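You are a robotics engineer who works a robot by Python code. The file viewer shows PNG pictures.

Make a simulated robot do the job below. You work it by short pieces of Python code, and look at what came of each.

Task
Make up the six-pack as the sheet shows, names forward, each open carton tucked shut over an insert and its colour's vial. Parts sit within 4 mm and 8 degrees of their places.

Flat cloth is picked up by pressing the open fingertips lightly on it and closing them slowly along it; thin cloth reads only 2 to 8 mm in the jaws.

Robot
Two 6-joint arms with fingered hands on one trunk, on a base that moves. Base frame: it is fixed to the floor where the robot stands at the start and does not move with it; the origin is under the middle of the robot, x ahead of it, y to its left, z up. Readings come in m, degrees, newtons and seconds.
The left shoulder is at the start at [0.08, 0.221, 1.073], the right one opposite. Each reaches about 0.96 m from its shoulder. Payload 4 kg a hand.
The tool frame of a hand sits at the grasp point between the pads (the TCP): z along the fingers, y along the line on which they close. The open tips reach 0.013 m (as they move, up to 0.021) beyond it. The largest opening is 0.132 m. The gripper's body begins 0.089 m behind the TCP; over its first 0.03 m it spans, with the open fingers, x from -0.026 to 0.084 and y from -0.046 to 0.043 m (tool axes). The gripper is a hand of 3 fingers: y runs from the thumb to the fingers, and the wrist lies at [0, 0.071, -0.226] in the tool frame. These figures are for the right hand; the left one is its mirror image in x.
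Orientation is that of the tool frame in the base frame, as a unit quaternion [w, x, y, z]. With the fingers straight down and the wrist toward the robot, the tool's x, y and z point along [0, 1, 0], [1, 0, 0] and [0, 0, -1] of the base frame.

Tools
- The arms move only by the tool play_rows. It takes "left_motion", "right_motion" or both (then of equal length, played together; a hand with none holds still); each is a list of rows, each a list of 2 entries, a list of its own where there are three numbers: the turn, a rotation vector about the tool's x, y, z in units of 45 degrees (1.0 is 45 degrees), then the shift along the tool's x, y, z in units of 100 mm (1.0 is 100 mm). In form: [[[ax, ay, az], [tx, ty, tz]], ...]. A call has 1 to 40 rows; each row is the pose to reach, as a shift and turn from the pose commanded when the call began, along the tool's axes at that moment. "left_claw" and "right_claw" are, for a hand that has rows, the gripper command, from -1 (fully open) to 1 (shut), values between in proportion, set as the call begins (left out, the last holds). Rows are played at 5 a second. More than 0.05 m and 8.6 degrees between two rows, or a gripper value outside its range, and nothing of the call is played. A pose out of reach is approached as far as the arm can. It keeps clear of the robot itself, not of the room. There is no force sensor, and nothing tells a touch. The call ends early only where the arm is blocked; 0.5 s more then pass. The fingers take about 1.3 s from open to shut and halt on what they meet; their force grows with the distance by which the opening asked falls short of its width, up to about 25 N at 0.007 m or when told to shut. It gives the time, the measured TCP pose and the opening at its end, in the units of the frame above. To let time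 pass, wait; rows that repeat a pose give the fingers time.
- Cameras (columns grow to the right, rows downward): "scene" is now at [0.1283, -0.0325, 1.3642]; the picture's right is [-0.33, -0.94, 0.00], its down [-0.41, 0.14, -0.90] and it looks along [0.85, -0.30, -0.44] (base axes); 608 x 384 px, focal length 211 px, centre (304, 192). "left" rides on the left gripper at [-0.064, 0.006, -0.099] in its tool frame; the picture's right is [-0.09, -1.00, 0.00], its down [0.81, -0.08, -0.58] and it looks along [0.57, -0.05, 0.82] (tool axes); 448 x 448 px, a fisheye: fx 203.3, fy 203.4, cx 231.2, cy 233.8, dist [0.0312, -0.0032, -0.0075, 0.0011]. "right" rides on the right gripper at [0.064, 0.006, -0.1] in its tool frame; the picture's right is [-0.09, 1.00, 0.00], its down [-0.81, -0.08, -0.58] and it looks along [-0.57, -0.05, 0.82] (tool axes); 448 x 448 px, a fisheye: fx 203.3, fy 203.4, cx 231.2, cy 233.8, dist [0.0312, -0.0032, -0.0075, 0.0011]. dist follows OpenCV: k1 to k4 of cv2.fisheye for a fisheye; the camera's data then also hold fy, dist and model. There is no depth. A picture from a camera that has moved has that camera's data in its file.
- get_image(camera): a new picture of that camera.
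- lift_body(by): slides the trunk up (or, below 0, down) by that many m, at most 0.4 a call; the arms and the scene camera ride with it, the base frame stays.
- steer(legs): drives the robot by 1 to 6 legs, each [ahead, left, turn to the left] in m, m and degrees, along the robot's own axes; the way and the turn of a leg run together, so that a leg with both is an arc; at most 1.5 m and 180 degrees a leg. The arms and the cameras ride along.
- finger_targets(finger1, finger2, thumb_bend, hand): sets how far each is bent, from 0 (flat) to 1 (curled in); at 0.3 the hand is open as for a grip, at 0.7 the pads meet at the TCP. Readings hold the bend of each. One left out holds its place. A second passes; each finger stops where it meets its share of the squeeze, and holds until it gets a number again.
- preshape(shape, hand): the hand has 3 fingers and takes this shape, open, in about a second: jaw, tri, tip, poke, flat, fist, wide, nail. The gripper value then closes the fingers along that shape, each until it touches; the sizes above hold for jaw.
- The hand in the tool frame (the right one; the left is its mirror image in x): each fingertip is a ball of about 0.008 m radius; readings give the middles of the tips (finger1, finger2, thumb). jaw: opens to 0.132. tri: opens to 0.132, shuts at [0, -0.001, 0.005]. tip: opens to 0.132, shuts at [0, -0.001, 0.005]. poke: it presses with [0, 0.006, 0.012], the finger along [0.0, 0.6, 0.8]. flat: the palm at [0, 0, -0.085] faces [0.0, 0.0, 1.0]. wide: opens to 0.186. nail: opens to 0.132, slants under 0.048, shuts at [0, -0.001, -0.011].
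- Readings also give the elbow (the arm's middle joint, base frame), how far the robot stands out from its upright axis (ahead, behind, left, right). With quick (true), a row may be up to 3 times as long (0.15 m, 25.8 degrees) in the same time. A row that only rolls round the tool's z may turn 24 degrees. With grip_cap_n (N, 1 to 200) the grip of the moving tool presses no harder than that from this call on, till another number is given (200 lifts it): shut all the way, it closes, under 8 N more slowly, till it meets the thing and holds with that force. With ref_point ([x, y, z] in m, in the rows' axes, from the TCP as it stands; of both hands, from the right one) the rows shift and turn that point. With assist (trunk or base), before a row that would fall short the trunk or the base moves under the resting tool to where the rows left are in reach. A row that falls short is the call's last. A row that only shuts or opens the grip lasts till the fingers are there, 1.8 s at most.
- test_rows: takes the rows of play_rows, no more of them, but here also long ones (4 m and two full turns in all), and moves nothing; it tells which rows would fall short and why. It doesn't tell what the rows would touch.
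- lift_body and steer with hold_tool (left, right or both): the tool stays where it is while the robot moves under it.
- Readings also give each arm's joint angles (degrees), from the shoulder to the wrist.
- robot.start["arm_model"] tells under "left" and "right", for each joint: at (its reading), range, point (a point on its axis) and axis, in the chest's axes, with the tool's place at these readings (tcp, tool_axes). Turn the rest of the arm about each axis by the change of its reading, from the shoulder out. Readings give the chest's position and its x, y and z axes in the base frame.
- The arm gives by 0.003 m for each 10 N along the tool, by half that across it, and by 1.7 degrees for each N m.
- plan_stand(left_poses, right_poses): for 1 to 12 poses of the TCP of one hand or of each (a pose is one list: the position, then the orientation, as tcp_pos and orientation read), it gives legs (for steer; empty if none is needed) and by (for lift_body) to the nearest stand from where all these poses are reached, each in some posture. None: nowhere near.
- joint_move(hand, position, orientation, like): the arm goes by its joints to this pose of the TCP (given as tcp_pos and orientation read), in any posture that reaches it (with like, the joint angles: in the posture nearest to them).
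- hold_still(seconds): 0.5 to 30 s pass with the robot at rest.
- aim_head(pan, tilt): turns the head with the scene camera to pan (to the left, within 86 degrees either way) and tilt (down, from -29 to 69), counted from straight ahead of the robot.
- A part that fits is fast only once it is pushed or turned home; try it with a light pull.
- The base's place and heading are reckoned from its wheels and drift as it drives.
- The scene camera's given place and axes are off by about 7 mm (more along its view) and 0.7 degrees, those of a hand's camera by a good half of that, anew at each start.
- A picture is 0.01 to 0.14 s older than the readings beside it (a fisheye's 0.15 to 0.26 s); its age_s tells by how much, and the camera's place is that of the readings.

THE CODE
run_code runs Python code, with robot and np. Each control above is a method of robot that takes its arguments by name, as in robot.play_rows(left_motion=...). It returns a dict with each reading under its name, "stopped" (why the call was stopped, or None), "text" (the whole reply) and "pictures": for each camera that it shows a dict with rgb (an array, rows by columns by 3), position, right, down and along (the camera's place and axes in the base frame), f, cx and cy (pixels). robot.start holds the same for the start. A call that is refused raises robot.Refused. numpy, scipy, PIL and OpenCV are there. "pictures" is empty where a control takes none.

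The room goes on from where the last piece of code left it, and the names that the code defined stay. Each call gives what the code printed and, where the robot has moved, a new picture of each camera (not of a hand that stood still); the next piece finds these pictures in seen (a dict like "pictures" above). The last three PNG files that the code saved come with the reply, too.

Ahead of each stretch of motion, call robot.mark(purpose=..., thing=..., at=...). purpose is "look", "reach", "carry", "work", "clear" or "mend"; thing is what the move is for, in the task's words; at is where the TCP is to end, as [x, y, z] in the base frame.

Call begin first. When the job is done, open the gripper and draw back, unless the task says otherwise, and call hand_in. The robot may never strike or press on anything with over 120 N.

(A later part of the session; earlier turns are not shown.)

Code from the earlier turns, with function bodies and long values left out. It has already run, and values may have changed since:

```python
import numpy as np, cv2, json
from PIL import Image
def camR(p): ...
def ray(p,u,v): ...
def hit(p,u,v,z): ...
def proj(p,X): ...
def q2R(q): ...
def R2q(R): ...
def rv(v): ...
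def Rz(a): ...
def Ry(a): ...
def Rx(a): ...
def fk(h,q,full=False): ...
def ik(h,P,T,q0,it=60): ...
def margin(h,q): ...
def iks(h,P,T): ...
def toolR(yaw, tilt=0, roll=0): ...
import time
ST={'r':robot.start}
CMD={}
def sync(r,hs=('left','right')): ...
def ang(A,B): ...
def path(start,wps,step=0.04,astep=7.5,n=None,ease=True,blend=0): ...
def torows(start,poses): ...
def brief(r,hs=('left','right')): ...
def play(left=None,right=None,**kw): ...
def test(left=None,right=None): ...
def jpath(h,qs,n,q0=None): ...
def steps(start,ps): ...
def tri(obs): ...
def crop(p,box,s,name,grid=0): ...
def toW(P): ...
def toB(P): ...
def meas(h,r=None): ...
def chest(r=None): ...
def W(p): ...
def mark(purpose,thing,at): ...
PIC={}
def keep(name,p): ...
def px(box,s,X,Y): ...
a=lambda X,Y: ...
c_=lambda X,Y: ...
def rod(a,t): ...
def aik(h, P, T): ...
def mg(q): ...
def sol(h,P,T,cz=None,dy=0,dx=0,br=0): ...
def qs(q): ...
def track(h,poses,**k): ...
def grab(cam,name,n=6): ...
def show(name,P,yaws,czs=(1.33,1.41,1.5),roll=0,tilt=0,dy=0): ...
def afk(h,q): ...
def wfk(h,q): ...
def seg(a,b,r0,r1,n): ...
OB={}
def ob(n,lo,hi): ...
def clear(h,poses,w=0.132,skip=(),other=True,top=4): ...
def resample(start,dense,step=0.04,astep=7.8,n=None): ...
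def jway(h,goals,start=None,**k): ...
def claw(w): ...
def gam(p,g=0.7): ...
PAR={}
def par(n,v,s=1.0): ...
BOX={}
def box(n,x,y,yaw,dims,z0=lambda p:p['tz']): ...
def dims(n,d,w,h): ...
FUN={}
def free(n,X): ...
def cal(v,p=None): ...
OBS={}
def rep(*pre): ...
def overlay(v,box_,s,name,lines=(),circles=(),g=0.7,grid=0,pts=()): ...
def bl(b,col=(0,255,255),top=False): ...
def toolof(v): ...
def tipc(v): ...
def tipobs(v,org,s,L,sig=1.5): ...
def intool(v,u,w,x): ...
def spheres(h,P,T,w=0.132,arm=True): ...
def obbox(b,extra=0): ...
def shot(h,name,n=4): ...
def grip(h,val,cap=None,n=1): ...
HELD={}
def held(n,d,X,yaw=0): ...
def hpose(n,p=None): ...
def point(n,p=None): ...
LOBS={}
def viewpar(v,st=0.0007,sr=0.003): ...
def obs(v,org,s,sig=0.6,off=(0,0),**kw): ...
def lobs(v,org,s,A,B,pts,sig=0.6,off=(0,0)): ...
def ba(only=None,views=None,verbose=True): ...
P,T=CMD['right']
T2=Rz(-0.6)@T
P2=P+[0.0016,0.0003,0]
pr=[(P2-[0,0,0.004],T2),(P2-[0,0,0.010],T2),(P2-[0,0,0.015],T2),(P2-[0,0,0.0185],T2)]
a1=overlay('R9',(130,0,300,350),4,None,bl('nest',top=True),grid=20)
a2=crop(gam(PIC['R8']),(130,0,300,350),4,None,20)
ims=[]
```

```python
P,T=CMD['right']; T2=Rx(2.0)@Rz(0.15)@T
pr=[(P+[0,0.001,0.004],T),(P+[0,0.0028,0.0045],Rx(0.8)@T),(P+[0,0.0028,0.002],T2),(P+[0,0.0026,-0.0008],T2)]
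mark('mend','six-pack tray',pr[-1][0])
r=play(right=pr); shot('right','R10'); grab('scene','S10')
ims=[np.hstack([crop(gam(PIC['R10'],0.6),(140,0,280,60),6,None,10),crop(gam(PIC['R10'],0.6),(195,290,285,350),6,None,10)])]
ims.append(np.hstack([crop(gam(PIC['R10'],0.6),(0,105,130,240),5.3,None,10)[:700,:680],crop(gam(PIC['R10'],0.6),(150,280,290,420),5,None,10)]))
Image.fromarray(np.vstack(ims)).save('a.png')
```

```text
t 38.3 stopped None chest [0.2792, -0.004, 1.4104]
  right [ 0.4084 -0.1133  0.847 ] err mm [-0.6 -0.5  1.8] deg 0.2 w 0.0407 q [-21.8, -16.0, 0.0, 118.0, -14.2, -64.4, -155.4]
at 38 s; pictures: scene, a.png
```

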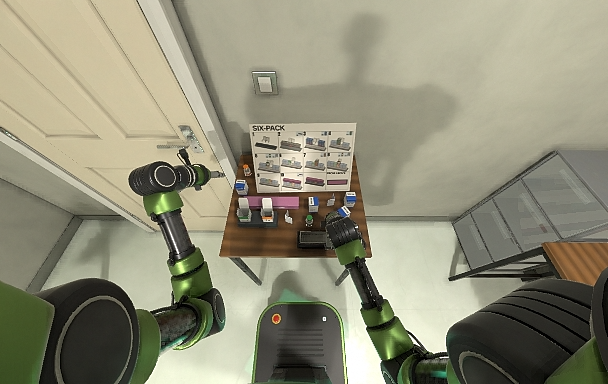

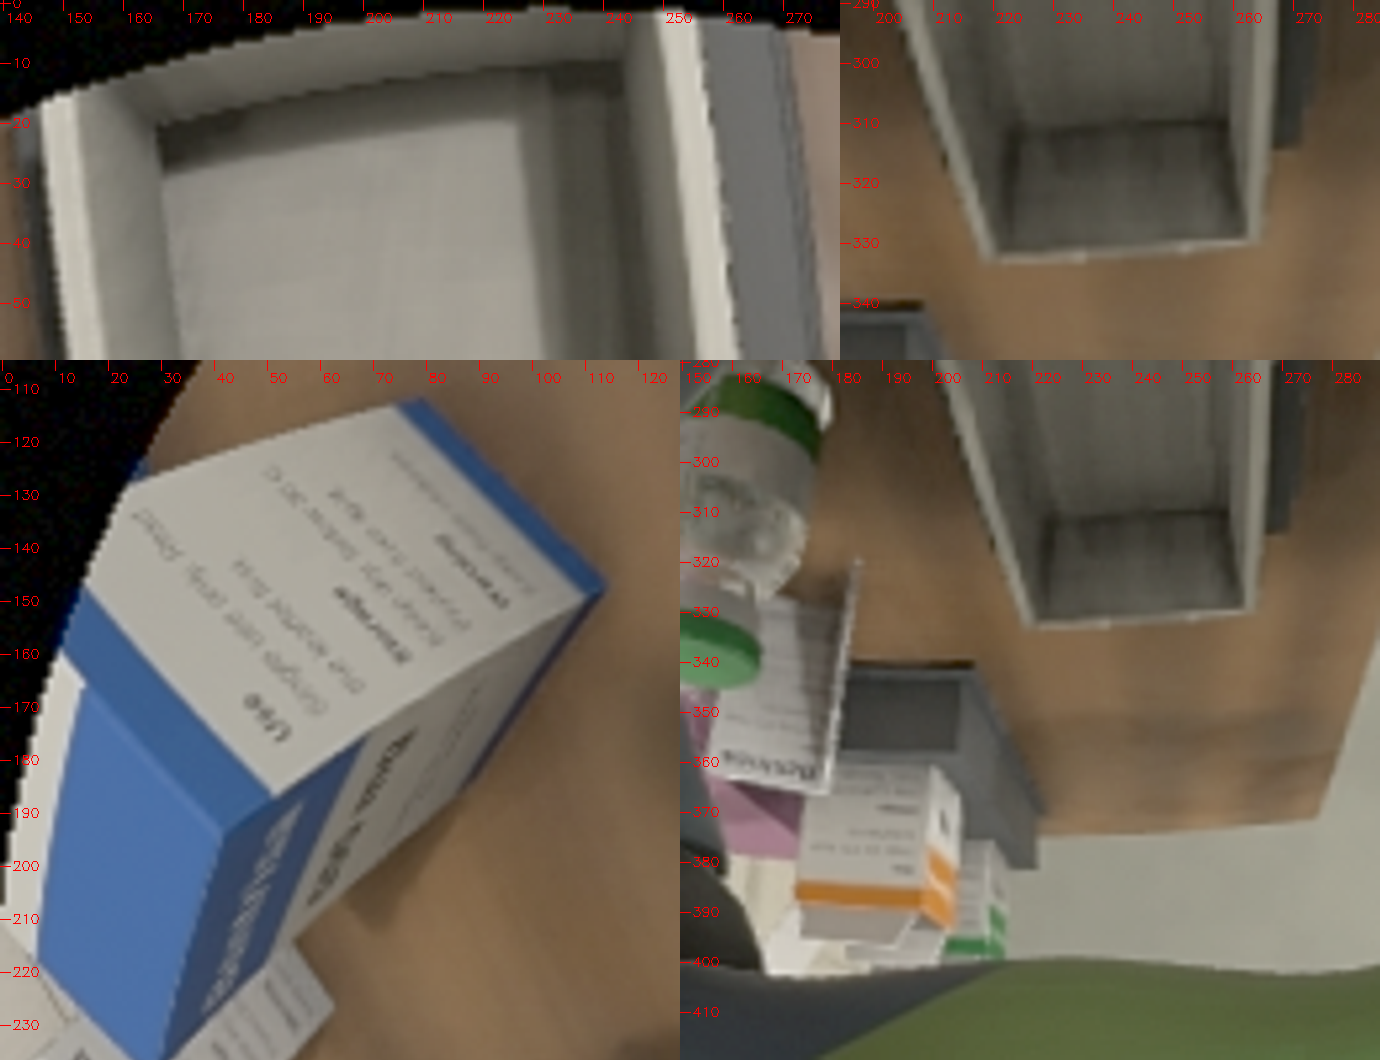

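```python
held('trayJ','tray',[0.408,-0.119,0.824])
obs('R10',(140,0),6,trayJ_BRBi=(161,125),trayJ_FRBi=(625,58)); obs('R10',(195,290),6,off=(840,0),trayJ_BLT=(983,265),trayJ_FLT=(1260,245),trayJ_BLBi=(1008,133),trayJ_FLBi=(1228,120),nbFL=(1297,150))
lobs('R10',(140,0),6,'trayJ.BLT','trayJ.BRT',[(41,105),(66,350)]); lobs('R10',(140,0),6,'trayJ.FLT','trayJ.FRT',[(698,20),(738,350)]); lobs('R10',(140,0),6,'nbFL','nbFR',[(785,40),(820,350)])
obs('R10',(0,105),5.3,off=(0,360),b3_BRB=(420,398),b3_FRB=(607,585),b3_FRT=(222,835))
obs('R10',(150,280),5,off=(680,360),table_FLT=(1318,817),orange_BRT=(796,903),orange_FRT=(922,908))
ba(verbose=False); rep('trayJ','nest','tray','tz')
print([point('trayJ.'+c) for c in('FLB','BLB','FRB','BRB')])
```

```text
trayJ p0=408.1(0.6) r0=0.5(0.3) p1=-118.5(0.8) r1=0.3(0.6) p2=825.7(1.0) r2=0.1(0.2)
nest d=62.4(0.6) w=260.2(0.9) h=13.3(1.0) x=408.2(0.6) y=-119.0(0.6) a=0.2(0.1) t=8.7(0.3)
tray d=44.5(0.3) w=239.9(0.9) h=26.4(0.3) x=398.6(0.7) y=153.7(0.8) a=1.4(0.2) t=3.0(0.2)
tz =818.7(0.9)
[array([0.3857, 0.0014, 0.8269]), array([0.4302, 0.0015, 0.8266]), array([ 0.386 , -0.2385,  0.8247]), array([ 0.4305, -0.2384,  0.8244])]
at 38 s; pictures: none, as the robot has not moved
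```

```python
rep('sheetBL','b1','b3','c')
par('tray2.x',0.4081,0.01);par('tray2.y',-0.1187,0.01);par('tray2.a',0.002,0.02); par('nz',0.007,0.002); BOX['tray2']=('tray',lambda p:p['tz']+p['nz'])
OB.pop('tray'); 
for b in('table','tray2','nest','lid','b1','b2','b3','b4'): obbox(b)
sb=point('sheetBL'); OB['sheet']=(sb+Ry(26)@[0.003,-0.21,0.15],Ry(26),np.array([0.004,0.21,0.15]))
for cz in(1.41,1.44,1.46):
    print(cz,'b1',qs(sol('left',[0.6345,0.261,0.872],toolR(87),cz=cz)),'slot1',qs(sol('left',[0.408,-0.021,0.882],toolR(90),cz=cz)),qs(sol('left',[0.408,-0.021,0.94],toolR(90),cz=cz)),'\n  b2',qs(sol('left',[0.55,-0.054,0.872],toolR(274),cz=cz)),qs(sol('left',[0.55,-0.054,0.95],toolR(274),cz=cz)),'b4',qs(sol('left',[0.576,-0.212,0.872],toolR(180),cz=cz)),
      '\n  b3',qs(sol('right',[0.504,-0.176,0.872],toolR(123),cz=cz)),qs(sol('right',[0.504,-0.176,0.95],toolR(123),cz=cz)))
for roll in(-20,-10,10,20): print(roll,toolR(274,0,roll)[:,2],qs(sol('left',[0.55,-0.054,0.872],toolR(274,0,roll))),qs(sol('left',[0.55,-0.054,0.95],toolR(274,0,roll))),qs(sol('left',[0.408,-0.18,0.882],toolR(180,0,roll))))
print(qs(sol('left',*CMD['left'])))
```

```text
sheetBL 0=625.8(1.6) 1=195.7(3.2) 2=824.9(3.0)
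b1 x=633.7(1.0) y=261.0(1.0) a=-3.3(1.0)
b3 x=503.6(0.7) y=-175.1(0.6) a=-57.4(0.3)
c d=37.5(0.2) w=37.9(0.3) h=66.4(0.4)
1.41 b1 [11, 31, 63, 40, -103, 82] m12 slot1 [-27, -1, 109, 35, -88, 123] m27 [-27, 2, 116, 35, -96, 128] m19 
  b2 [-36, 34, 57, -33, -116, -59] m-1 [-36, 35, 70, -38, -126, -67] m-11 b4 [-45, 39, 50, -31, -62, -126] m46 
  b3 [-15, 3, 103, -38, -91, -114] m24 [-15, 7, 112, -39, -102, -122] m13
1.44 b1 [11, 31, 58, 39, -98, 78] m17 slot1 [-27, -2, 105, 35, -84, 120] m31 [-27, 0, 113, 35, -92, 125] m23 
  b2 [-36, 35, 51, -32, -111, -55] m4 [-36, 34, 66, -36, -123, -64] m-8 b4 [-45, 40, 42, -33, -57, -123] m40 
  b3 [-15, 3, 98, -38, -88, -111] m27 [-15, 5, 109, -38, -98, -119] m17
1.46 b1 [11, 32, 53, 39, -95, 76] m20 slot1 [-27, -2, 102, 35, -81, 118] m34 [-27, 0, 110, 35, -89, 123] m26 
  b2 [-36, 36, 46, -31, -108, -53] m7 [-36, 34, 62, -35, -120, -62] m-5 b4 [-45, 42, 35, -35, -53, -119] m33 
  b3 [-15, 3, 95, -38, -85, -109] m30 [-15, 4, 106, -38, -95, -117] m20
-20 [-0.3412 -0.0239 -0.9397] none [-32, 48, 43, -28, -127, -72] m-12 [-62, 26, 71, -44, -91, -129] m24
-10 [-0.1732 -0.0121 -0.9848] [-34, 42, 43, -29, -116, -62] m-1 [-34, 41, 59, -33, -128, -70] m-13 [-60, 20, 81, -39, -87, -127] m28
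10 [ 0.1732  0.0121 -0.9848] [-38, 29, 67, -38, -114, -54] m1 [-38, 30, 78, -42, -123, -63] m-8 [-54, 10, 95, -27, -75, -122] m40
20 [ 0.3412  0.0239 -0.9397] [-41, 24, 73, -43, -111, -48] m4 [-41, 25, 84, -47, -119, -58] m-4 [-51, 5, 100, -22, -67, -120] m47
[20, 3, 127, 32, -95, 95] m20
at 38 s; pictures: none, as the robot has not moved
```

```python
mark('clear','six-pack tray',CMD['right'][0]+[0,0,0.06])
P,T=CMD['right']
r=play(right=[(P+[0,0,0.002],T)]*2,right_claw=claw(0.066))
r=robot.lift_body(by=0.06); sync(r); brief(r)
shot('right','R11'); grab('scene','S11')
overlay('R11',(0,0,330,420),3.4,'a.png',bl('tray2')+bl('nest',top=True)+bl('b3')+bl('b2')+bl('b4'),grid=20)
```

```text
t 39.3 stopped None chest [0.2777, -0.0058, 1.4109]
  right [ 0.408  -0.1127  0.8468] err mm [-1.   0.1 -0.4] deg 0.1 w 0.0612 q [-22.0, -16.1, 0.0, 118.1, -14.2, -64.3, -155.1]
t 40.7 stopped None chest [0.2787, -0.0045, 1.4672]
  left [0.5376 0.3454 1.0987] err mm [0. 0. 0.] deg 0.0 w 0.1319 q [20.0, 3.5, 0.0, 127.8, 31.9, -95.9, 95.5]
  right [ 0.4087 -0.112   0.9075] err mm [0. 0. 0.] deg 0.0 w 0.0662 q [-22.0, -16.2, 0.0, 118.4, -14.2, -64.5, -155.1]
at 41 s; pictures: scene, right, left, a.png
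```

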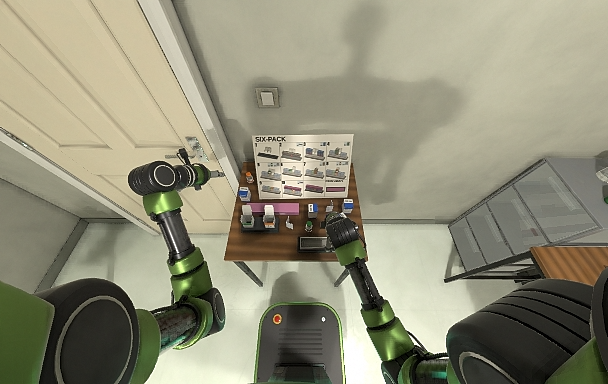

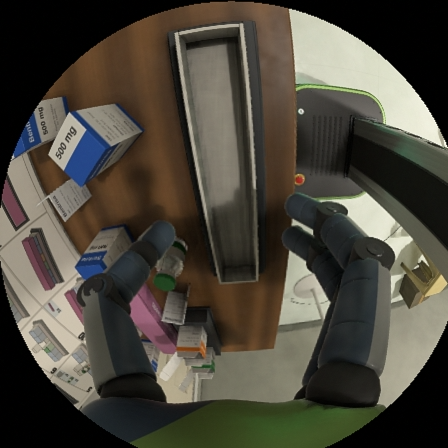

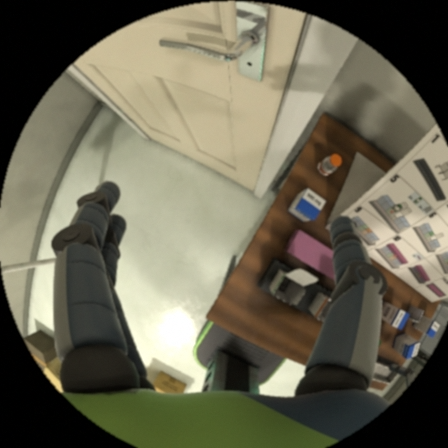

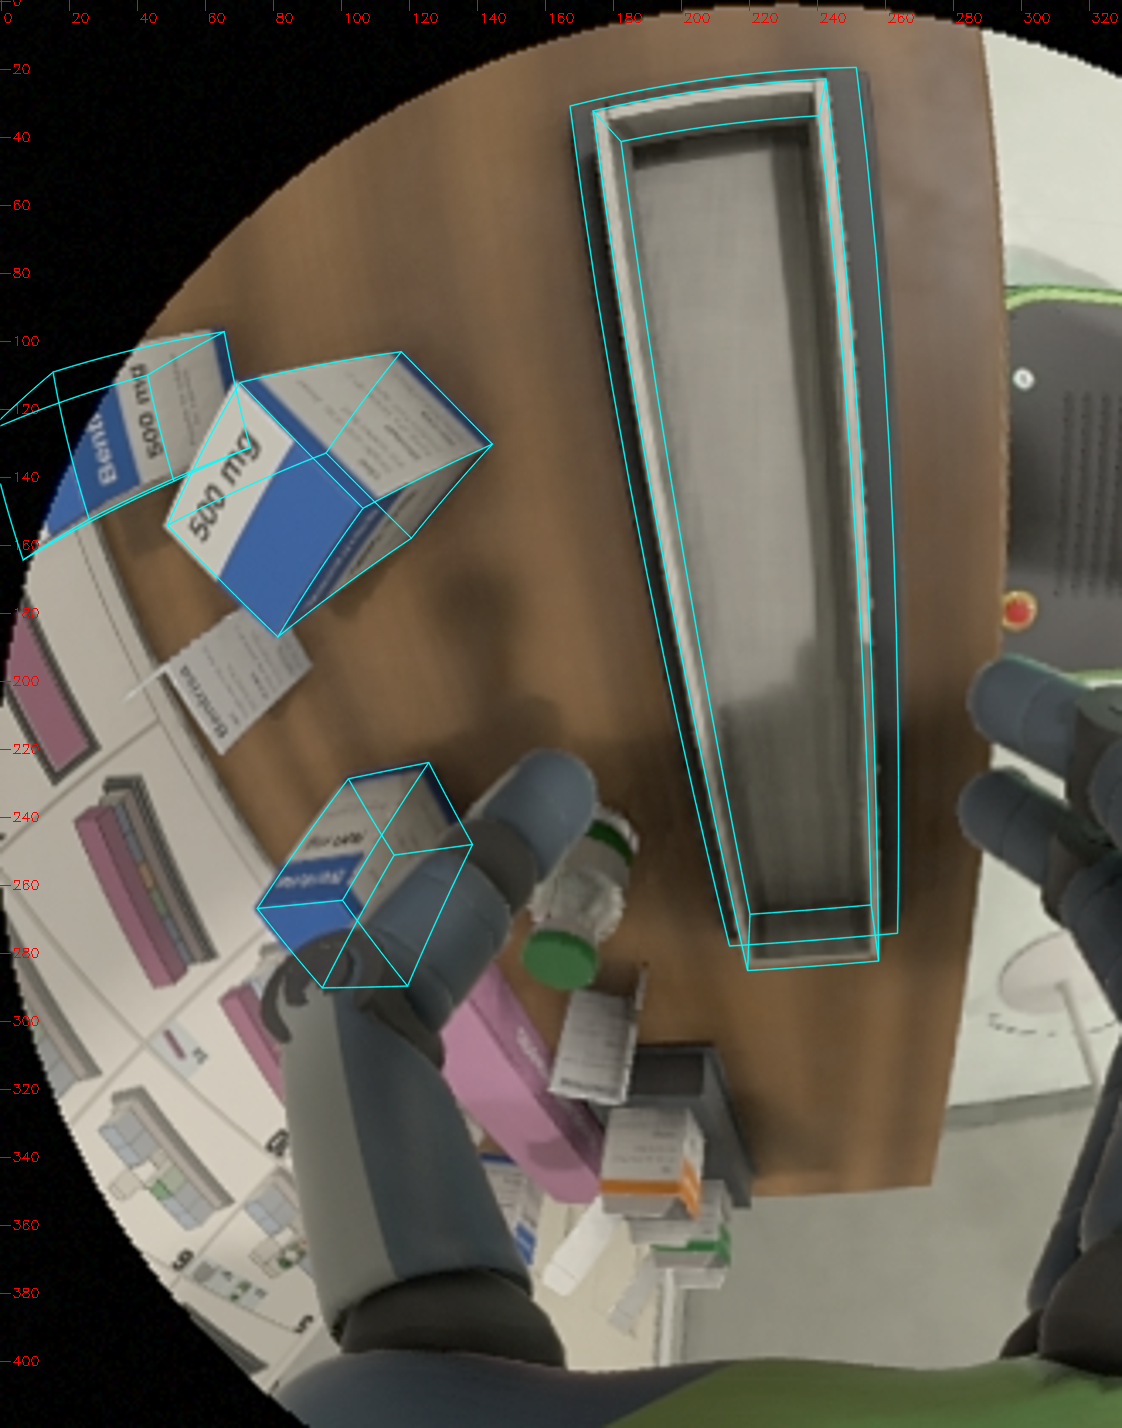

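```python
from scipy.ndimage import map_coordinates
def bpose(b,p=None):
    p=p or PAR
    if b in HELD: X,R=hpose(b,p); d=HELD[b]
    else: d=BOX[b][0]; X=np.array([p[b+'.x'],p[b+'.y'],BOX[b][1](p)]); R=rod([0,0,1],p[b+'.a'])
    return X,R,np.array([p[d+'.d'],p[d+'.w'],p[d+'.h']]),d
def solids(b):
    X,R,D,d=bpose(b)
    if d!='tray': return [(X+R@[0,0,D[2]/2],R,D/2)]
    t=PAR['tray.t']; o=[(X+R@[0,0,t/2],R,np.array([D[0],D[1],t])/2)]
    for s in(1,-1): o+=[(X+R@[s*(D[0]-t)/2,0,D[2]/2],R,np.array([t,D[1],D[2]])/2),(X+R@[0,s*(D[1]-t)/2,D[2]/2],R,np.array([D[0],t,D[2]])/2)]
    return o
def hidden(o,X,sol_,sph):
    d=X-o; L=np.linalg.norm(d); d=d/L
    for c,R,hf in sol_:
        oo=R.T@(o-c); dd=R.T@d; dd[np.abs(dd)<1e-9]=1e-9; hf=hf-0.0003
        t1=(-hf-oo)/dd; t2=(hf-oo)/dd; a=np.minimum(t1,t2).max(); b=np.maximum(t1,t2).min()
        if a<b and 0<a<L-0.0015: return True
    if len(sph):
        w=sph[:,:3]-o; t=w@d; r=np.sqrt(np.maximum((w**2).sum(1)-t**2,0))
        if np.any((t>0.01)&(t<L+0.004)&(r<sph[:,3]+0.003)): return True
    return False
def E_(b,kind='all'):
    T=[('FLT','FRT'),('FRT','BRT'),('BRT','BLT'),('BLT','FLT')]; B=[(a[:2]+'B',c[:2]+'B') for a,c in T]; V=[(c+'T',c+'B') for c in('FL','FR','BL','BR')]
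    E={'all':T+B+V,'top':T,'tv':T+V,'vert':V,'topi':[(a+'i',c+'i') for a,c in T],'boti':[(a+'i',c+'i') for a,c in B]}[kind]
    return [(b+'.'+a,b+'.'+c) for a,c in E]
def auto(v,edges,occ,r=2.0,thr=6,sig=0.5,gap=7):
    viewpar(v); OBS.setdefault(v,{}); p=cal(v); q=dict(PIC[v]); q['right'],q['down'],q['along']=np.eye(3)
    im=PIC[v]['rgb'].astype(float); sol_=[s for b in occ for s in solids(b)]
    sph=np.zeros((0,4))
    if q['cam']!='scene' and 'tips' in q:
        L,N=spheres(q['cam'],*toolof(v),w=q['tips'][0,1]-q['tips'][2,1]-0.017,arm=False); sph=L[[n in('f','th') for n in N]]
    if 'osph' in q: sph=np.vstack([sph,q['osph']])
    LOBS[v]=[l for l in LOBS.get(v,[]) if (l[0],l[1]) not in edges]; cnt=0
    ss=np.arange(-r-1,r+1.01,0.25)
    for A,B in edges:
        a,b=point(A),point(B); U=proj(p,np.linspace(a,b,9)); ln=np.linalg.norm(np.diff(U,axis=0),axis=1).sum()
        n=int(np.clip(ln/gap,1,14)); got=[]
        if ln<6: continue
        for t in (np.arange(n)+.5)/n*(1-6/ln)+3/ln:
            X=a+(b-a)*t
            u,u2=proj(p,[X,X+(b-a)*1e-3]); tg=(u2-u)/np.linalg.norm(u2-u); nr=np.array([-tg[1],tg[0]])
            if not(4<u[0]<im.shape[1]-4 and 4<u[1]<im.shape[0]-4): continue
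            if q['cam']!='scene' and (np.hypot(u[0]-231,u[1]-234)>226 or u[1]>388): continue
            if hidden(p['position'],X,sol_,sph): continue
            G=u+ss[:,None,None]*nr+np.linspace(-2,2,5)[None,:,None]*tg
            pr=np.stack([map_coordinates(im[...,c],[G[...,1],G[...,0]],order=1).mean(1) for c in range(3)],1)
            g=np.linalg.norm(pr[4:]-pr[:-4],axis=1); sg=ss[2:-2]
            pk=[i for i in range(1,len(g)-1) if g[i]>=g[i-1] and g[i]>g[i+1] and g[i]>max(thr,0.3*g.max()) and abs(sg[i])<=r]
            if not pk: continue
            i=max(pk,key=lambda i:g[i]*np.exp(-sg[i]**2/(2*(0.6*r)**2)))
            j=slice(max(i-4,0),min(i+5,len(g))); w=np.maximum(g[j]-0.6*g[i],0); off=(w*sg[j]).sum()/w.sum()
            got.append(u+off*nr)
        for u in got: LOBS[v].append((A,B,ray(q,*u),sig*max(1,np.sqrt(len(got)/3)))); cnt+=1
    return cnt
def fit(v,edges,occ,free_,rs=(2.5,1.5),views=None,**k):
    for r in rs:
        n=auto(v,edges,occ,r=r,**k); ba(only=lambda n:n.split('.')[0] in free_,views=views or [v],verbose=False)
    cv=cal(v); e=[]
    for A,B,d,s in LOBS[v]:
        N=np.cross(point(A)-cv['position'],point(B)-cv['position']); e.append(N@camR(cv)@d/np.linalg.norm(N)*cv['f'])
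    print(v,'edge pts',len(e),'rms %.2f'%np.sqrt(np.mean(np.square(e))))
def el(edges,col=(0,255,255)): return [(point(a),point(b),col) for a,b in edges]
def epts(v):
    cv=cal(v); return [cv['position']+camR(cv)@l[2]*0.1 for l in LOBS.get(v,[])]
occ=['tray2','b2','b3','b4']
Ed=E_('tray2','top')+E_('tray2','topi')+E_('b3')+E_('b2')+E_('b4')+E_('table','top')
fit('R11',Ed,occ,[])
t0=time.time(); ba(verbose=False); print(time.time()-t0); auto('R11',Ed,occ,r=1.5); 
rep('right','tz','tray','tray2','nz','c','b2','b3','b4','R11')
a1=overlay('R11',(160,10,270,70),12,None,el(E_('tray2','top')+E_('tray2','topi')),pts=epts('R11'));a2=overlay('R11',(20,90,160,200),6,None,bl('b3')+bl('b4'),pts=epts('R11'));a3=overlay('R11',(210,240,270,295),8,None,el(E_('tray2','top')+E_('tray2','topi')),pts=epts('R11'))
def mosaic(rows,name):
    rows=[[np.array(i) for i in r] for r in rows]; Wd=max(sum(i.shape[1] for i in r) for r in rows); out=[]
    for r in rows:
        H=max(i.shape[0] for i in r); m=np.zeros((H,Wd,3),np.uint8); x=0
        for i in r: m[:i.shape[0],x:x+i.shape[1]]=i; x+=i.shape[1]
        out.append(m)
    Image.fromarray(np.vstack(out)).save(name)
mosaic([[a1],[a2,a3]],'a.png')
```

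```text
R11 edge pts 187 rms 0.52
6.188573122024536
right t0=1.6(0.5) r0=-0.2(0.1) t1=-4.1(0.4) r1=0.4(0.1) t2=2.1(0.7) r2=0.1(0.1)
tz =818.5(0.9)
tray d=44.6(0.3) w=239.9(0.9) h=26.5(0.3) x=398.6(0.7) y=153.6(0.8) a=1.4(0.2) t=2.8(0.1)
tray2 x=408.0(0.5) y=-118.6(0.6) a=0.2(0.2)
nz =6.4(0.7)
c d=37.7(0.2) w=38.3(0.2) h=66.6(0.3)
b2 x=550.3(0.6) y=-53.5(0.5) a=94.1(0.4)
b3 x=503.8(0.6) y=-175.0(0.5) a=-57.3(0.3)
b4 x=575.0(0.8) y=-210.6(0.6) a=-2.1(0.6)
R11 t0=0.0(0.5) r0=0.0(0.1) t1=-0.1(0.4) r1=0.1(0.1) t2=0.4(0.4) r2=-0.1(0.1)
at 41 s; pictures: a.png
```

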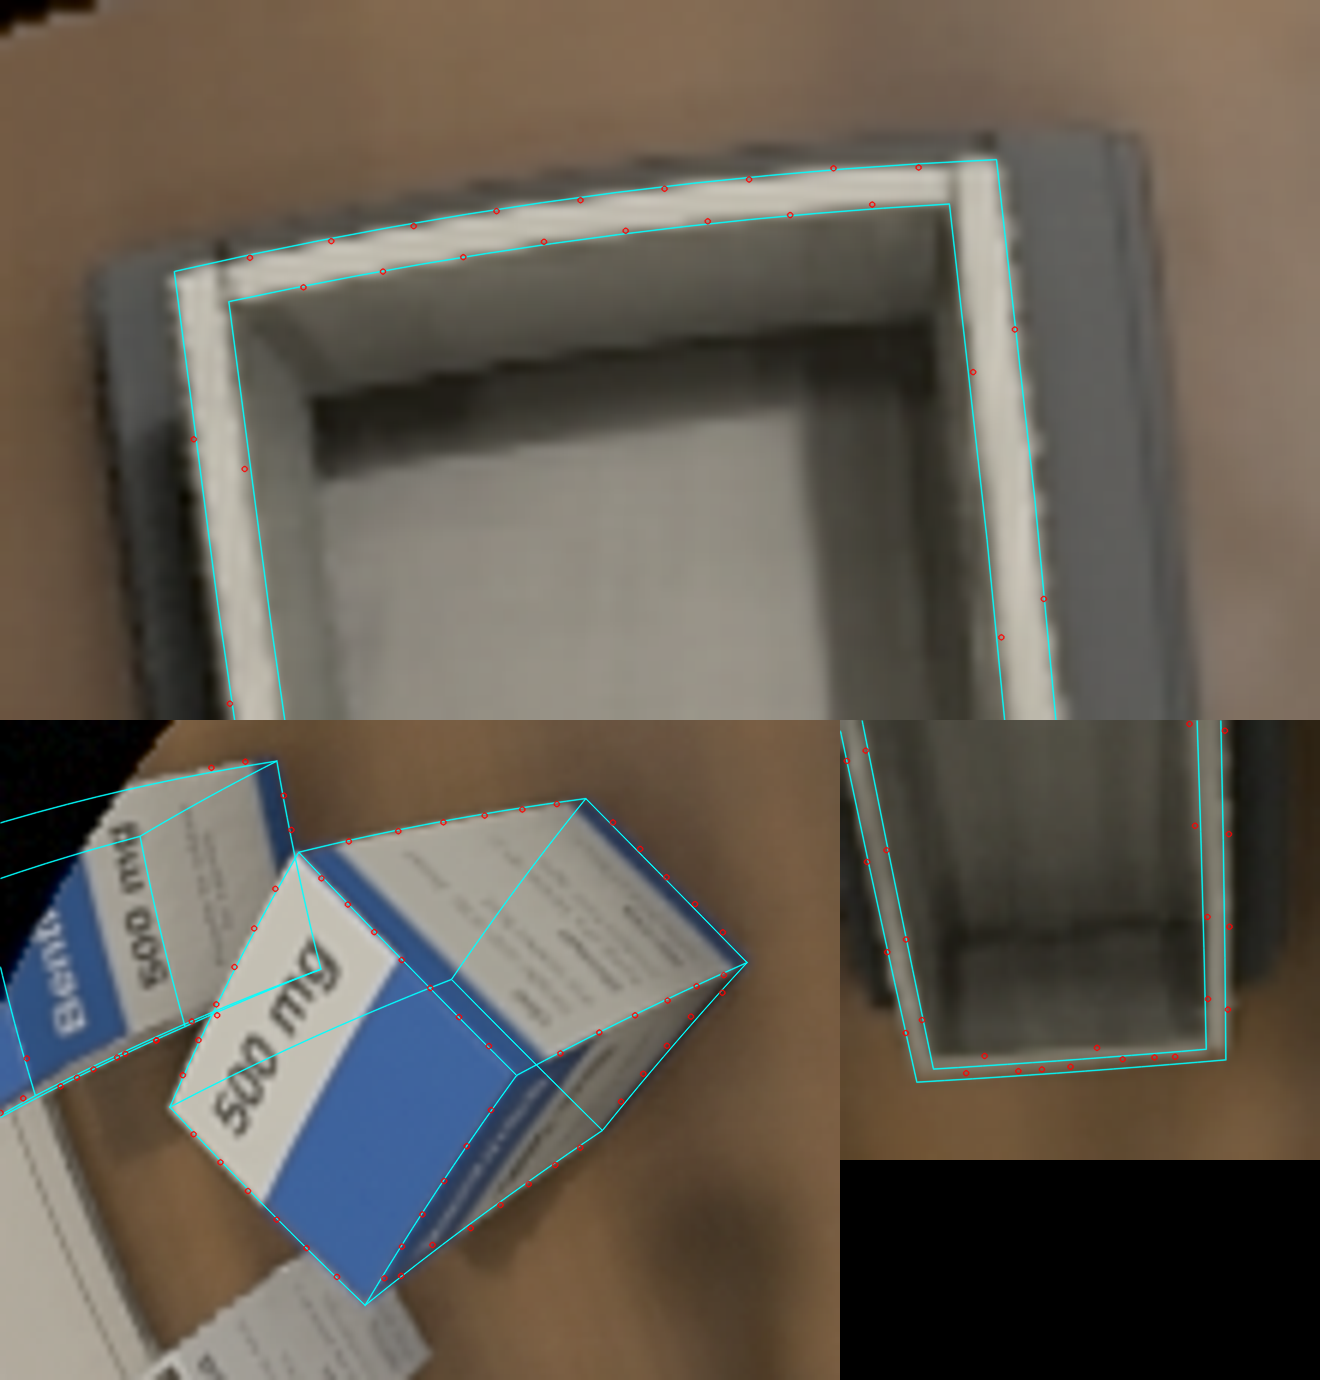

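```python
par('ins.l1',0.03,0.01);par('ins.l2',0.03,0.01);par('ins.h',0.05,0.02);par('ins.g',np.pi/2,0.2)
def insert(n,x,y,yaw,z0=lambda p:p['tz']):
    par(n+'.x',x,0.03);par(n+'.y',y,0.03);par(n+'.a',np.radians(yaw),0.4)
    for c in 'OAB':
        for t in 'TB':
            def f(p,c=c,t=t):
                a=p[n+'.a']+(p['ins.g'] if c=='B' else 0); l={'O':0,'A':p['ins.l1'],'B':p['ins.l2']}[c]
                return np.array([p[n+'.x']+l*np.cos(a),p[n+'.y']+l*np.sin(a),z0(p)+(p['ins.h'] if t=='T' else 0)])
            FUN[f'{n}.{c}{t}']=f
insert('ins1',0.48,0.065,255); insert('ins2',0.555,-0.14,15)
obs('R5',(50,0),6.5,ins1_OT=(336,699),ins1_AT=(365,482),ins1_BT=(170,700),ins1_OB=(506,686),ins1_AB=(531,513))
obs('R4',(180,160),7,ins2_OT=(968,859),ins2_AT=(895,660),ins2_BT=(768,927),ins2_BB=(718,968))
obs('R11',(0,0),3.4,0.8,ins2_BT=(222,755),ins2_OT=(165,670),ins2_AT=(126,698),ins2_BB=(312,665),ins1_OT=(550,1094),ins1_AT=(626,1102),ins1_AB=(645,965),gcap=(560,960))
obs('R8',(140,280),5,off=(765,0),ins1_OT=(832,366),ins1_AT=(947,385),ins1_AB=(982,160))
obs('R2',(0,10),5,0.7,ins2_OT=(645,668),ins2_AT=(630,600),ins2_BT=(575,707),ins2_BB=(638,758),ins2_OB=(703,722))
ba(only=lambda n:n.startswith(('ins','gcap'))); rep('ins','ins1','ins2','gcap','ocap')
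print([point('ins1.'+c) for c in('OT','AT','BT')],[point('ins2.'+c) for c in('OT','AT','BT')])
```

```text
S3 rms 0.44 {'b3.FLT': [0.7, -1.5]}
R4 rms 0.65 {'lid.FLT': [-1.4, -0.7], 'lid.BRB': [-0.4, -1.9]}
R5 rms 0.77 {'tipR51': [-1.1, -1.0], 'tipR52': [-2.2, 2.3], 'tray.FRBi': [1.9, -1.3]}
L5 rms 0.70 {'b1.FLT': [1.8, -0.9], 'lid.FLT': [-0.2, 1.6], 'tray.BLT': [0.6, -1.5]}
R3 rms 0.61 {'nest.FRT': [0.2, 1.7]}
R2 rms 0.50 {'nest.BLT': [-1.5, 0.5]}
S5 rms 0.17 {}
R8 rms 3.12 {'b3.BRT': [-1.5, 0.1], 'ins1.OT': [22.1, 3.5], 'ins1.AT': [1.2, -8.3]}
S8 rms 0.37 {}
R9 rms 0.48 {'trayI.BLT-trayI.BRT#4': [-1.6, 0.0]}
S9 rms 0.28 {}
R10 rms 0.46 {'nbFL': [1.6, -1.5]}
R11 rms 1.20 {'ins2.AT': [-1.8, 1.5], 'ins1.OT': [20.7, 2.9], 'ins1.AT': [0.7, -9.5]}
ins l1=29.5(0.5) l2=28.9(0.5) h=52.1(0.5) g=1608.5(23.8)
ins1 x=488.8(0.6) y=61.2(0.4) a=247.9(1.1)
ins2 x=569.5(0.5) y=-143.8(0.4) a=9.5(1.1)
gcap 0=479.5(0.5) 1=-36.5(0.5) 2=875.6(0.8)
ocap 0=735.1(2.0) 1=254.7(1.3) 2=876.6(1.8)
[array([0.4888, 0.0612, 0.8706]), array([0.4778, 0.0338, 0.8706]), array([0.516 , 0.0513, 0.8706])] [array([ 0.5695, -0.1438,  0.8706]), array([ 0.5985, -0.139 ,  0.8706]), array([ 0.5636, -0.1155,  0.8706])]
at 41 s; pictures: none, as the robot has not moved
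```

```python
for v in('R8','R11'):
    OBS[v]['ins1.BT']=OBS[v]['ins1.OT']; OBS[v]['ins1.OT']=OBS[v].pop('ins1.AT')
ba(only=lambda n:n.startswith(('ins','gcap')),verbose=False); rep('ins','ins1','ins2')
def obins(n):
    for c in 'AB':
        O=point(n+'.OB'); A=point(n+'.'+c+'T'); d=A-O
        OB[n+c]=((O+A)/2,Rz(np.degrees(np.arctan2(d[1],d[0]))),np.array([np.hypot(d[0],d[1])/2,0.001,d[2]/2]))
    OB.pop(n,None)
obins('ins1');obins('ins2')
for b in('table','tray2','nest','lid','b1','b2','b3','b4'): obbox(b)
ZG=PAR['tz']+PAR['c.h']-0.017+0.005; print(ZG)
def bx(b): return np.array([PAR[b+'.x'],PAR[b+'.y'],ZG]),np.degrees(PAR[b+'.a'])
P,a=bx('b3'); GR=(P,toolR(180+a))
pr=path(CMD['right'],[(CMD['right'][0]+[0.01,-0.005,0.025],toolR(172)),(P+[-0.006,0.004,0.055],toolR(180+a+3)),(P+[0,0,0.03],GR[1]),GR],step=0.02,blend=0.8); clear('right',pr,w=0.062,top=6)
P,a=bx('b1'); GL=(P,toolR(90+a))
pl=jway('left',[(P+[0,0.003,0.075],GL[1])],step=0.03)[:-1]; pl+=path(pl[-1],[(P+[0,0,0.04],GL[1]),GL],step=0.022); clear('left',pl[-4:],w=0.06,top=6); clear('left',pl[:-4],w=0.08,top=3); print(len(pr),len(pl),steps(CMD['left'],pl))
```

```text
ins l1=29.7(0.5) l2=29.4(0.4) h=51.9(0.4) g=1587.0(21.9)
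ins1 x=487.6(0.4) y=61.5(0.4) a=250.3(0.9)
ins2 x=569.4(0.5) y=-144.1(0.4) a=10.3(1.1)
0.8730826667601972
right rows 12 step 0.019 7.1 min margin 19 dq 6 b3 12mm row10 th; b4 17mm row11 th; tray2 37mm row11 f; nest 41mm row11 f; table 42mm row11 f; b2 60mm row11 f
left rows 4 step 0.217 42.7 min margin 13 dq 5 b1 11mm row2 f; sheet 18mm row3 th; lid 37mm row3 th; table 42mm row3 f; door 71mm row1 palm; ovial 71mm row2 f
left rows 8 step 0.030 7.7 min margin 10 dq 11 sheet 41mm row7 th; b1 47mm row7 th; door 74mm row7 palm
12 12 (np.float64(0.029656706722596276), np.float64(7.7115994480730246))
at 41 s; pictures: none, as the robot has not moved
```

```python
mark('reach','blue cartons',GL[0])
r=play(left=pl,right=pr,left_claw=claw(0.06),right_claw=claw(0.062))
shot('left','L12'); shot('right','R12')
a1=overlay('L12',(60,20,400,400),2.2,None,bl('b1')+bl('lid')+bl('tray2',top=True)+bl('table',top=True),tipc('L12'),grid=40); a2=overlay('R12',(60,20,400,400),2.2,None,bl('b3')+bl('b2')+bl('tray2',top=True),tipc('R12'),grid=40)
mosaic([[a1,a2]],'a.png')
```

```text
t 43.7 stopped None chest [0.2803, -0.0046, 1.4683]
  left [0.6333 0.2612 0.873 ] err mm [-0.5  0.2 -0.1] deg 0.2 w 0.0599 q [11.5, 31.6, 0.0, 53.0, 38.7, -95.1, 75.4]
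  right [ 0.5017 -0.1746  0.874 ] err mm [-2.1  0.3  0.9] deg 0.4 w 0.062 q [-15.5, 1.9, 0.0, 95.5, -37.7, -84.6, -108.0]
at 44 s; pictures: scene, right, left, a.png
```

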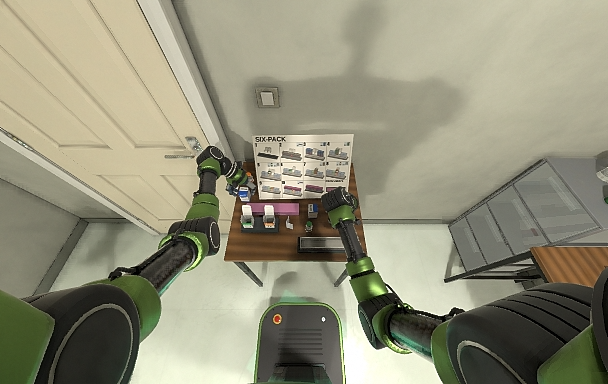

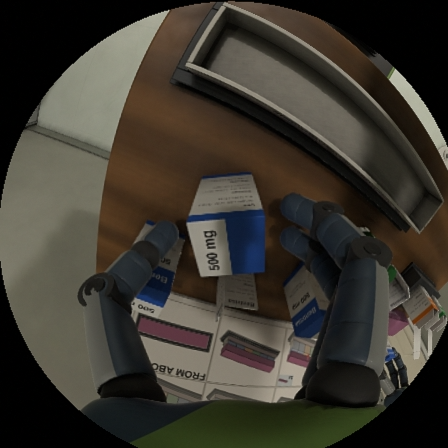

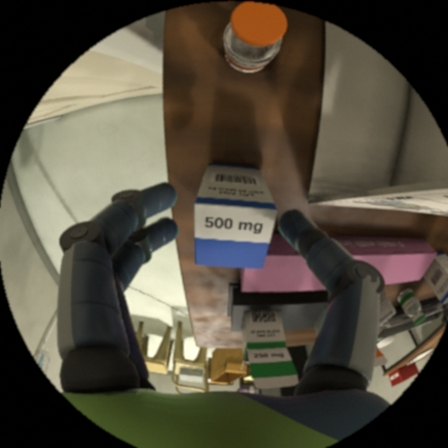

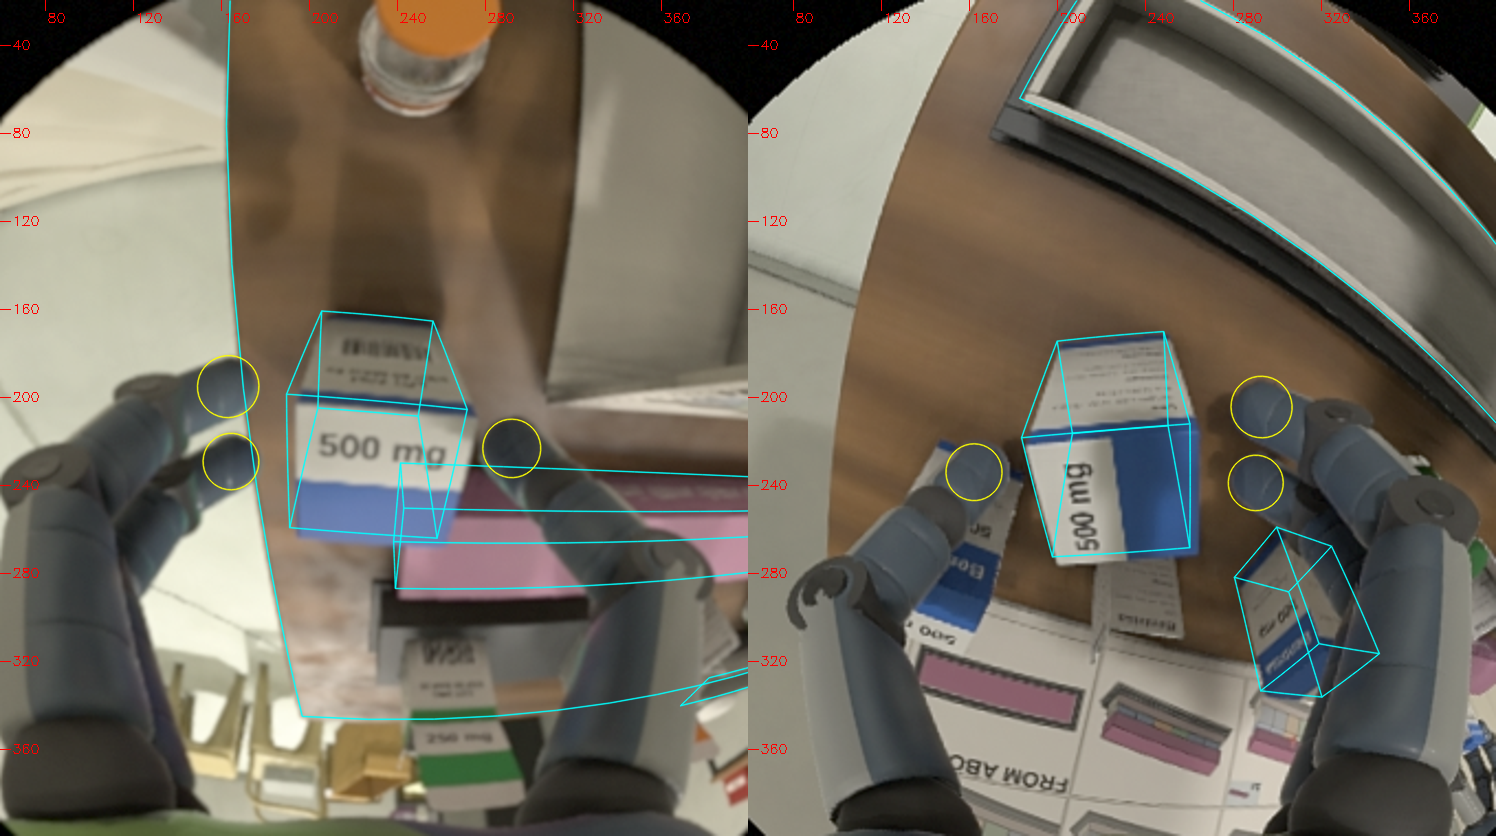

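```python
obs('L12',(60,20),2.2,1.0,b1_BLT=(297,402),b1_BRT=(474,416),b1_FLT=(298,541),b1_FRT=(444,547),b1_BLB=(327,318),b1_BRB=(440,325),lid_FLT=(398,598),table_FLT=(302,716))
obs('R12',(60,20),2.2,1.0,off=(748,0),b3_BRT=(1025,441),b3_FRT=(1198,428),b3_FLT=(1199,555),b3_BLT=(1056,565),b3_BRB=(1061,345),b3_FRB=(1170,335))
tipobs('L12',(60,20),2.2,[(229,387),(231,461),(510,448)]); tipobs('R12',(60,20),2.2,[(1261-748,407),(1256-748,482),(975-748,471)])
ba(verbose=False)
occ=['tray2','b1','b2','b3','b4','lid']
auto('L12',E_('b1')+E_('lid','top')+E_('table','top'),occ,r=2); auto('R12',E_('b3')+E_('b2')+E_('b4')+E_('tray2','top')+E_('tray2','topi')+E_('table','top'),occ,r=2)
ba(verbose=False)
rep('right','left','tz','tray','tray2','nz','c','b1','b2','b3','b4','lid','L12','R12','R11')
a1=overlay('L12',(160,140,320,360),4.5,None,bl('b1')+bl('lid')+bl('table',top=True),pts=epts('L12')); a2=overlay('R12',(160,0,320,290),4.5,None,bl('b3')+bl('b2')+el(E_('tray2','top')+E_('tray2','topi')),pts=epts('R12'))
mosaic([[a1,a2]],'a.png')
```

```text
right t0=1.5(0.4) r0=-0.1(0.1) t1=-3.6(0.3) r1=0.4(0.1) t2=1.8(0.6) r2=0.1(0.1)
left t0=2.3(0.6) r0=0.2(0.2) t1=2.5(0.5) r1=0.1(0.2) t2=4.6(0.7) r2=0.0(0.1)
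tz =819.6(0.7)
tray d=44.8(0.2) w=239.4(0.7) h=26.3(0.3) x=398.9(0.6) y=153.3(0.6) a=1.3(0.2) t=2.7(0.1)
tray2 x=408.2(0.4) y=-118.8(0.5) a=0.3(0.1)
nz =5.6(0.5)
c d=37.8(0.1) w=38.2(0.1) h=66.9(0.3)
b1 x=633.1(0.6) y=259.4(0.6) a=-2.8(0.3)
b2 x=549.9(0.4) y=-53.5(0.4) a=94.2(0.4)
b3 x=503.6(0.5) y=-174.6(0.4) a=-57.1(0.2)
b4 x=575.1(0.6) y=-210.8(0.5) a=-1.4(0.5)
lid d=45.1(0.5) w=238.9(0.6) h=29.3(0.5) x=569.0(0.5) y=127.8(0.5) a=0.0(0.2)
L12 t0=-0.4(0.6) r0=0.2(0.1) t1=-0.6(0.6) r1=-0.0(0.1) t2=0.4(0.6) r2=-0.0(0.1)
R12 t0=-1.0(0.4) r0=0.2(0.1) t1=-0.8(0.4) r1=0.1(0.1) t2=1.3(0.4) r2=-0.0(0.1)
R11 t0=0.4(0.4) r0=-0.0(0.1) t1=0.2(0.4) r1=-0.0(0.1) t2=0.4(0.3) r2=-0.2(0.1)
at 44 s; pictures: a.png
```

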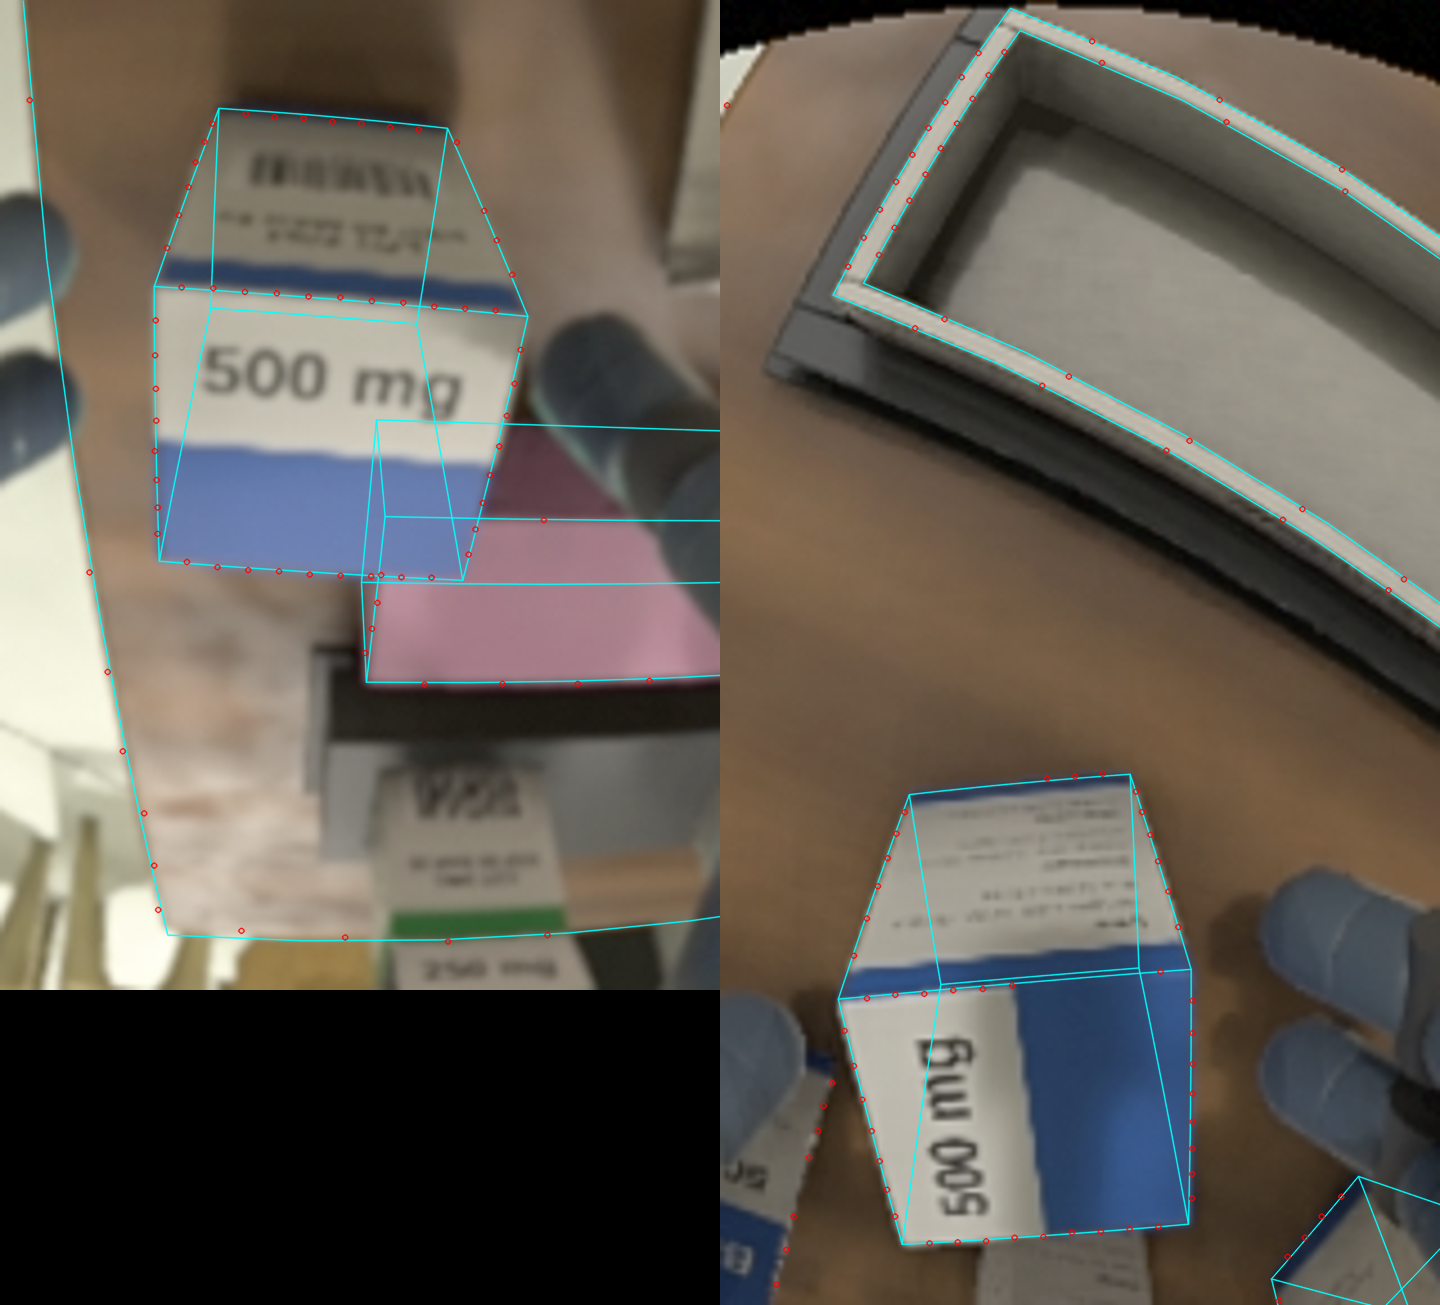

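```python
def loadpts(dims,off):
    g=np.array([[x,y,z] for x in np.linspace(-1,1,3) for y in np.linspace(-1,1,3) for z in np.linspace(-1,1,4)])*np.array(dims)/2+off
    return np.c_[g,np.zeros(len(g))]
CART=loadpts([0.038,0.038,0.067],[0,0,0.020])
def clear(h,poses,w=0.132,skip=(),other=None,top=4,load=None,wo=None,start=None):
    best={}; o='left' if h=='right' else 'right'
    for i,(P,T) in enumerate(poses):
        L,N=spheres(h,P,T,w)
        if load is not None: L=np.vstack([L,np.c_[load[:,:3]@T.T+P,load[:,3]]]); N=N+['LOAD']*len(load)
        for n,(c,R,hf) in OB.items():
            if n in skip: continue
            d=np.linalg.norm(np.maximum(np.abs((L[:,:3]-c)@R)-hf,0),axis=1)-L[:,3]; j=d.argmin()
            if d[j]<best.get(n,(9,))[0]: best[n]=(d[j],i,N[j])
        Lo,No=spheres(o,*(other[min(i,len(other)-1)] if other else CMD[o]),wo or ST['r'][o+'_width'])
        D=np.linalg.norm(L[:,None,:3]-Lo[None,:,:3],axis=2)-L[:,3,None]-Lo[None,:,3]; j,k=np.unravel_index(D.argmin(),D.shape)
        if D[j,k]<best.get('OTHER',(9,))[0]: best['OTHER']=(D[j,k],i,N[j]+'/'+No[k])
    Q=[sol(h,*p) for p in poses]
    print(h,'rows',len(poses),'step %.3f %.1f'%steps(start or CMD[h],list(poses)),'margin %.0f'%min(-99 if q is None else mg(q) for q in Q),'dq %.0f'%max([np.abs(a-b).max() for a,b in zip(Q,Q[1:]) if a is not None and b is not None]+[0]),'|',
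      '; '.join('%s %.0fmm r%d %s'%(n,v[0]*1000,v[1],v[2]) for n,v in sorted(best.items(),key=lambda x:x[1][0])[:top]))
mark('reach','blue cartons',CMD['left'][0])
PL=CMD['left'][0]+[0,-0.0015,0]; PR=CMD['right'][0]+[0.001,0,0]
r=play(left=[(PL,CMD['left'][1])],right=[(PR,CMD['right'][1])],left_claw=1,right_claw=1,grip_cap_n=12); print(r['left_fingertips'],r['right_fingertips'])
OB.pop('b1');OB.pop('b3')
TL_=toolR(90.3)
pl=path(CMD['left'],[([0.631,0.257,0.90],CMD['left'][1]),([0.615,0.235,0.94],toolR(92)),([0.595,0.10,0.955],toolR(100)),([0.545,0.01,0.96],toolR(100)),([0.415,-0.022,0.955],TL_),([0.4078,-0.024,0.9125],TL_)],step=0.032,blend=0.9)
pr=path(CMD['right'],[(CMD['right'][0]+[0,0,0.03],CMD['right'][1]),([0.485,-0.178,0.93],toolR(135)),([0.425,-0.172,0.935],toolR(172))],step=0.025,astep=6,blend=0.9)
clear('left',pl,w=0.036,load=CART,skip=('table',),other=pr,top=7); clear('right',pr,w=0.036,load=CART,skip=('table',),other=pl)
```

```text
t 45.2 stopped None chest [0.2805, -0.0046, 1.4683]
  left [0.6353 0.2599 0.8716] err mm [ 1.5  0.4 -1.5] deg 0.2 w 0.035 q [11.4, 31.6, 0.0, 52.9, 38.7, -95.0, 75.4]
  right [ 0.5029 -0.1753  0.8724] err mm [-1.9 -0.3 -0.7] deg 0.4 w 0.0343 q [-15.5, 2.0, 0.0, 95.2, -37.7, -84.5, -107.9]
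[[-0.0115, 0.0244, 0.005], [0.0118, 0.0247, 0.0044], [0.0002, -0.0248, 0.0022]] [[0.0122, 0.0253, 0.0056], [-0.0121, 0.0249, 0.0046], [-0.0004, -0.0254, 0.0041]]
left rows 17 step 0.031 3.1 margin 14 dq 9 | tray2 8mm r16 LOAD; lid 20mm r0 LOAD; sheet 21mm r2 LOAD; gvial 26mm r13 LOAD; nest 27mm r16 LOAD; b2 28mm r11 LOAD; orangelid 30mm r8 f
right rows 11 step 0.019 5.7 margin 13 dq 6 | b4 25mm r0 th; tray2 28mm r6 LOAD; nest 39mm r0 LOAD; ins2B 52mm r0 LOAD
at 45 s; pictures: scene, right, left
```

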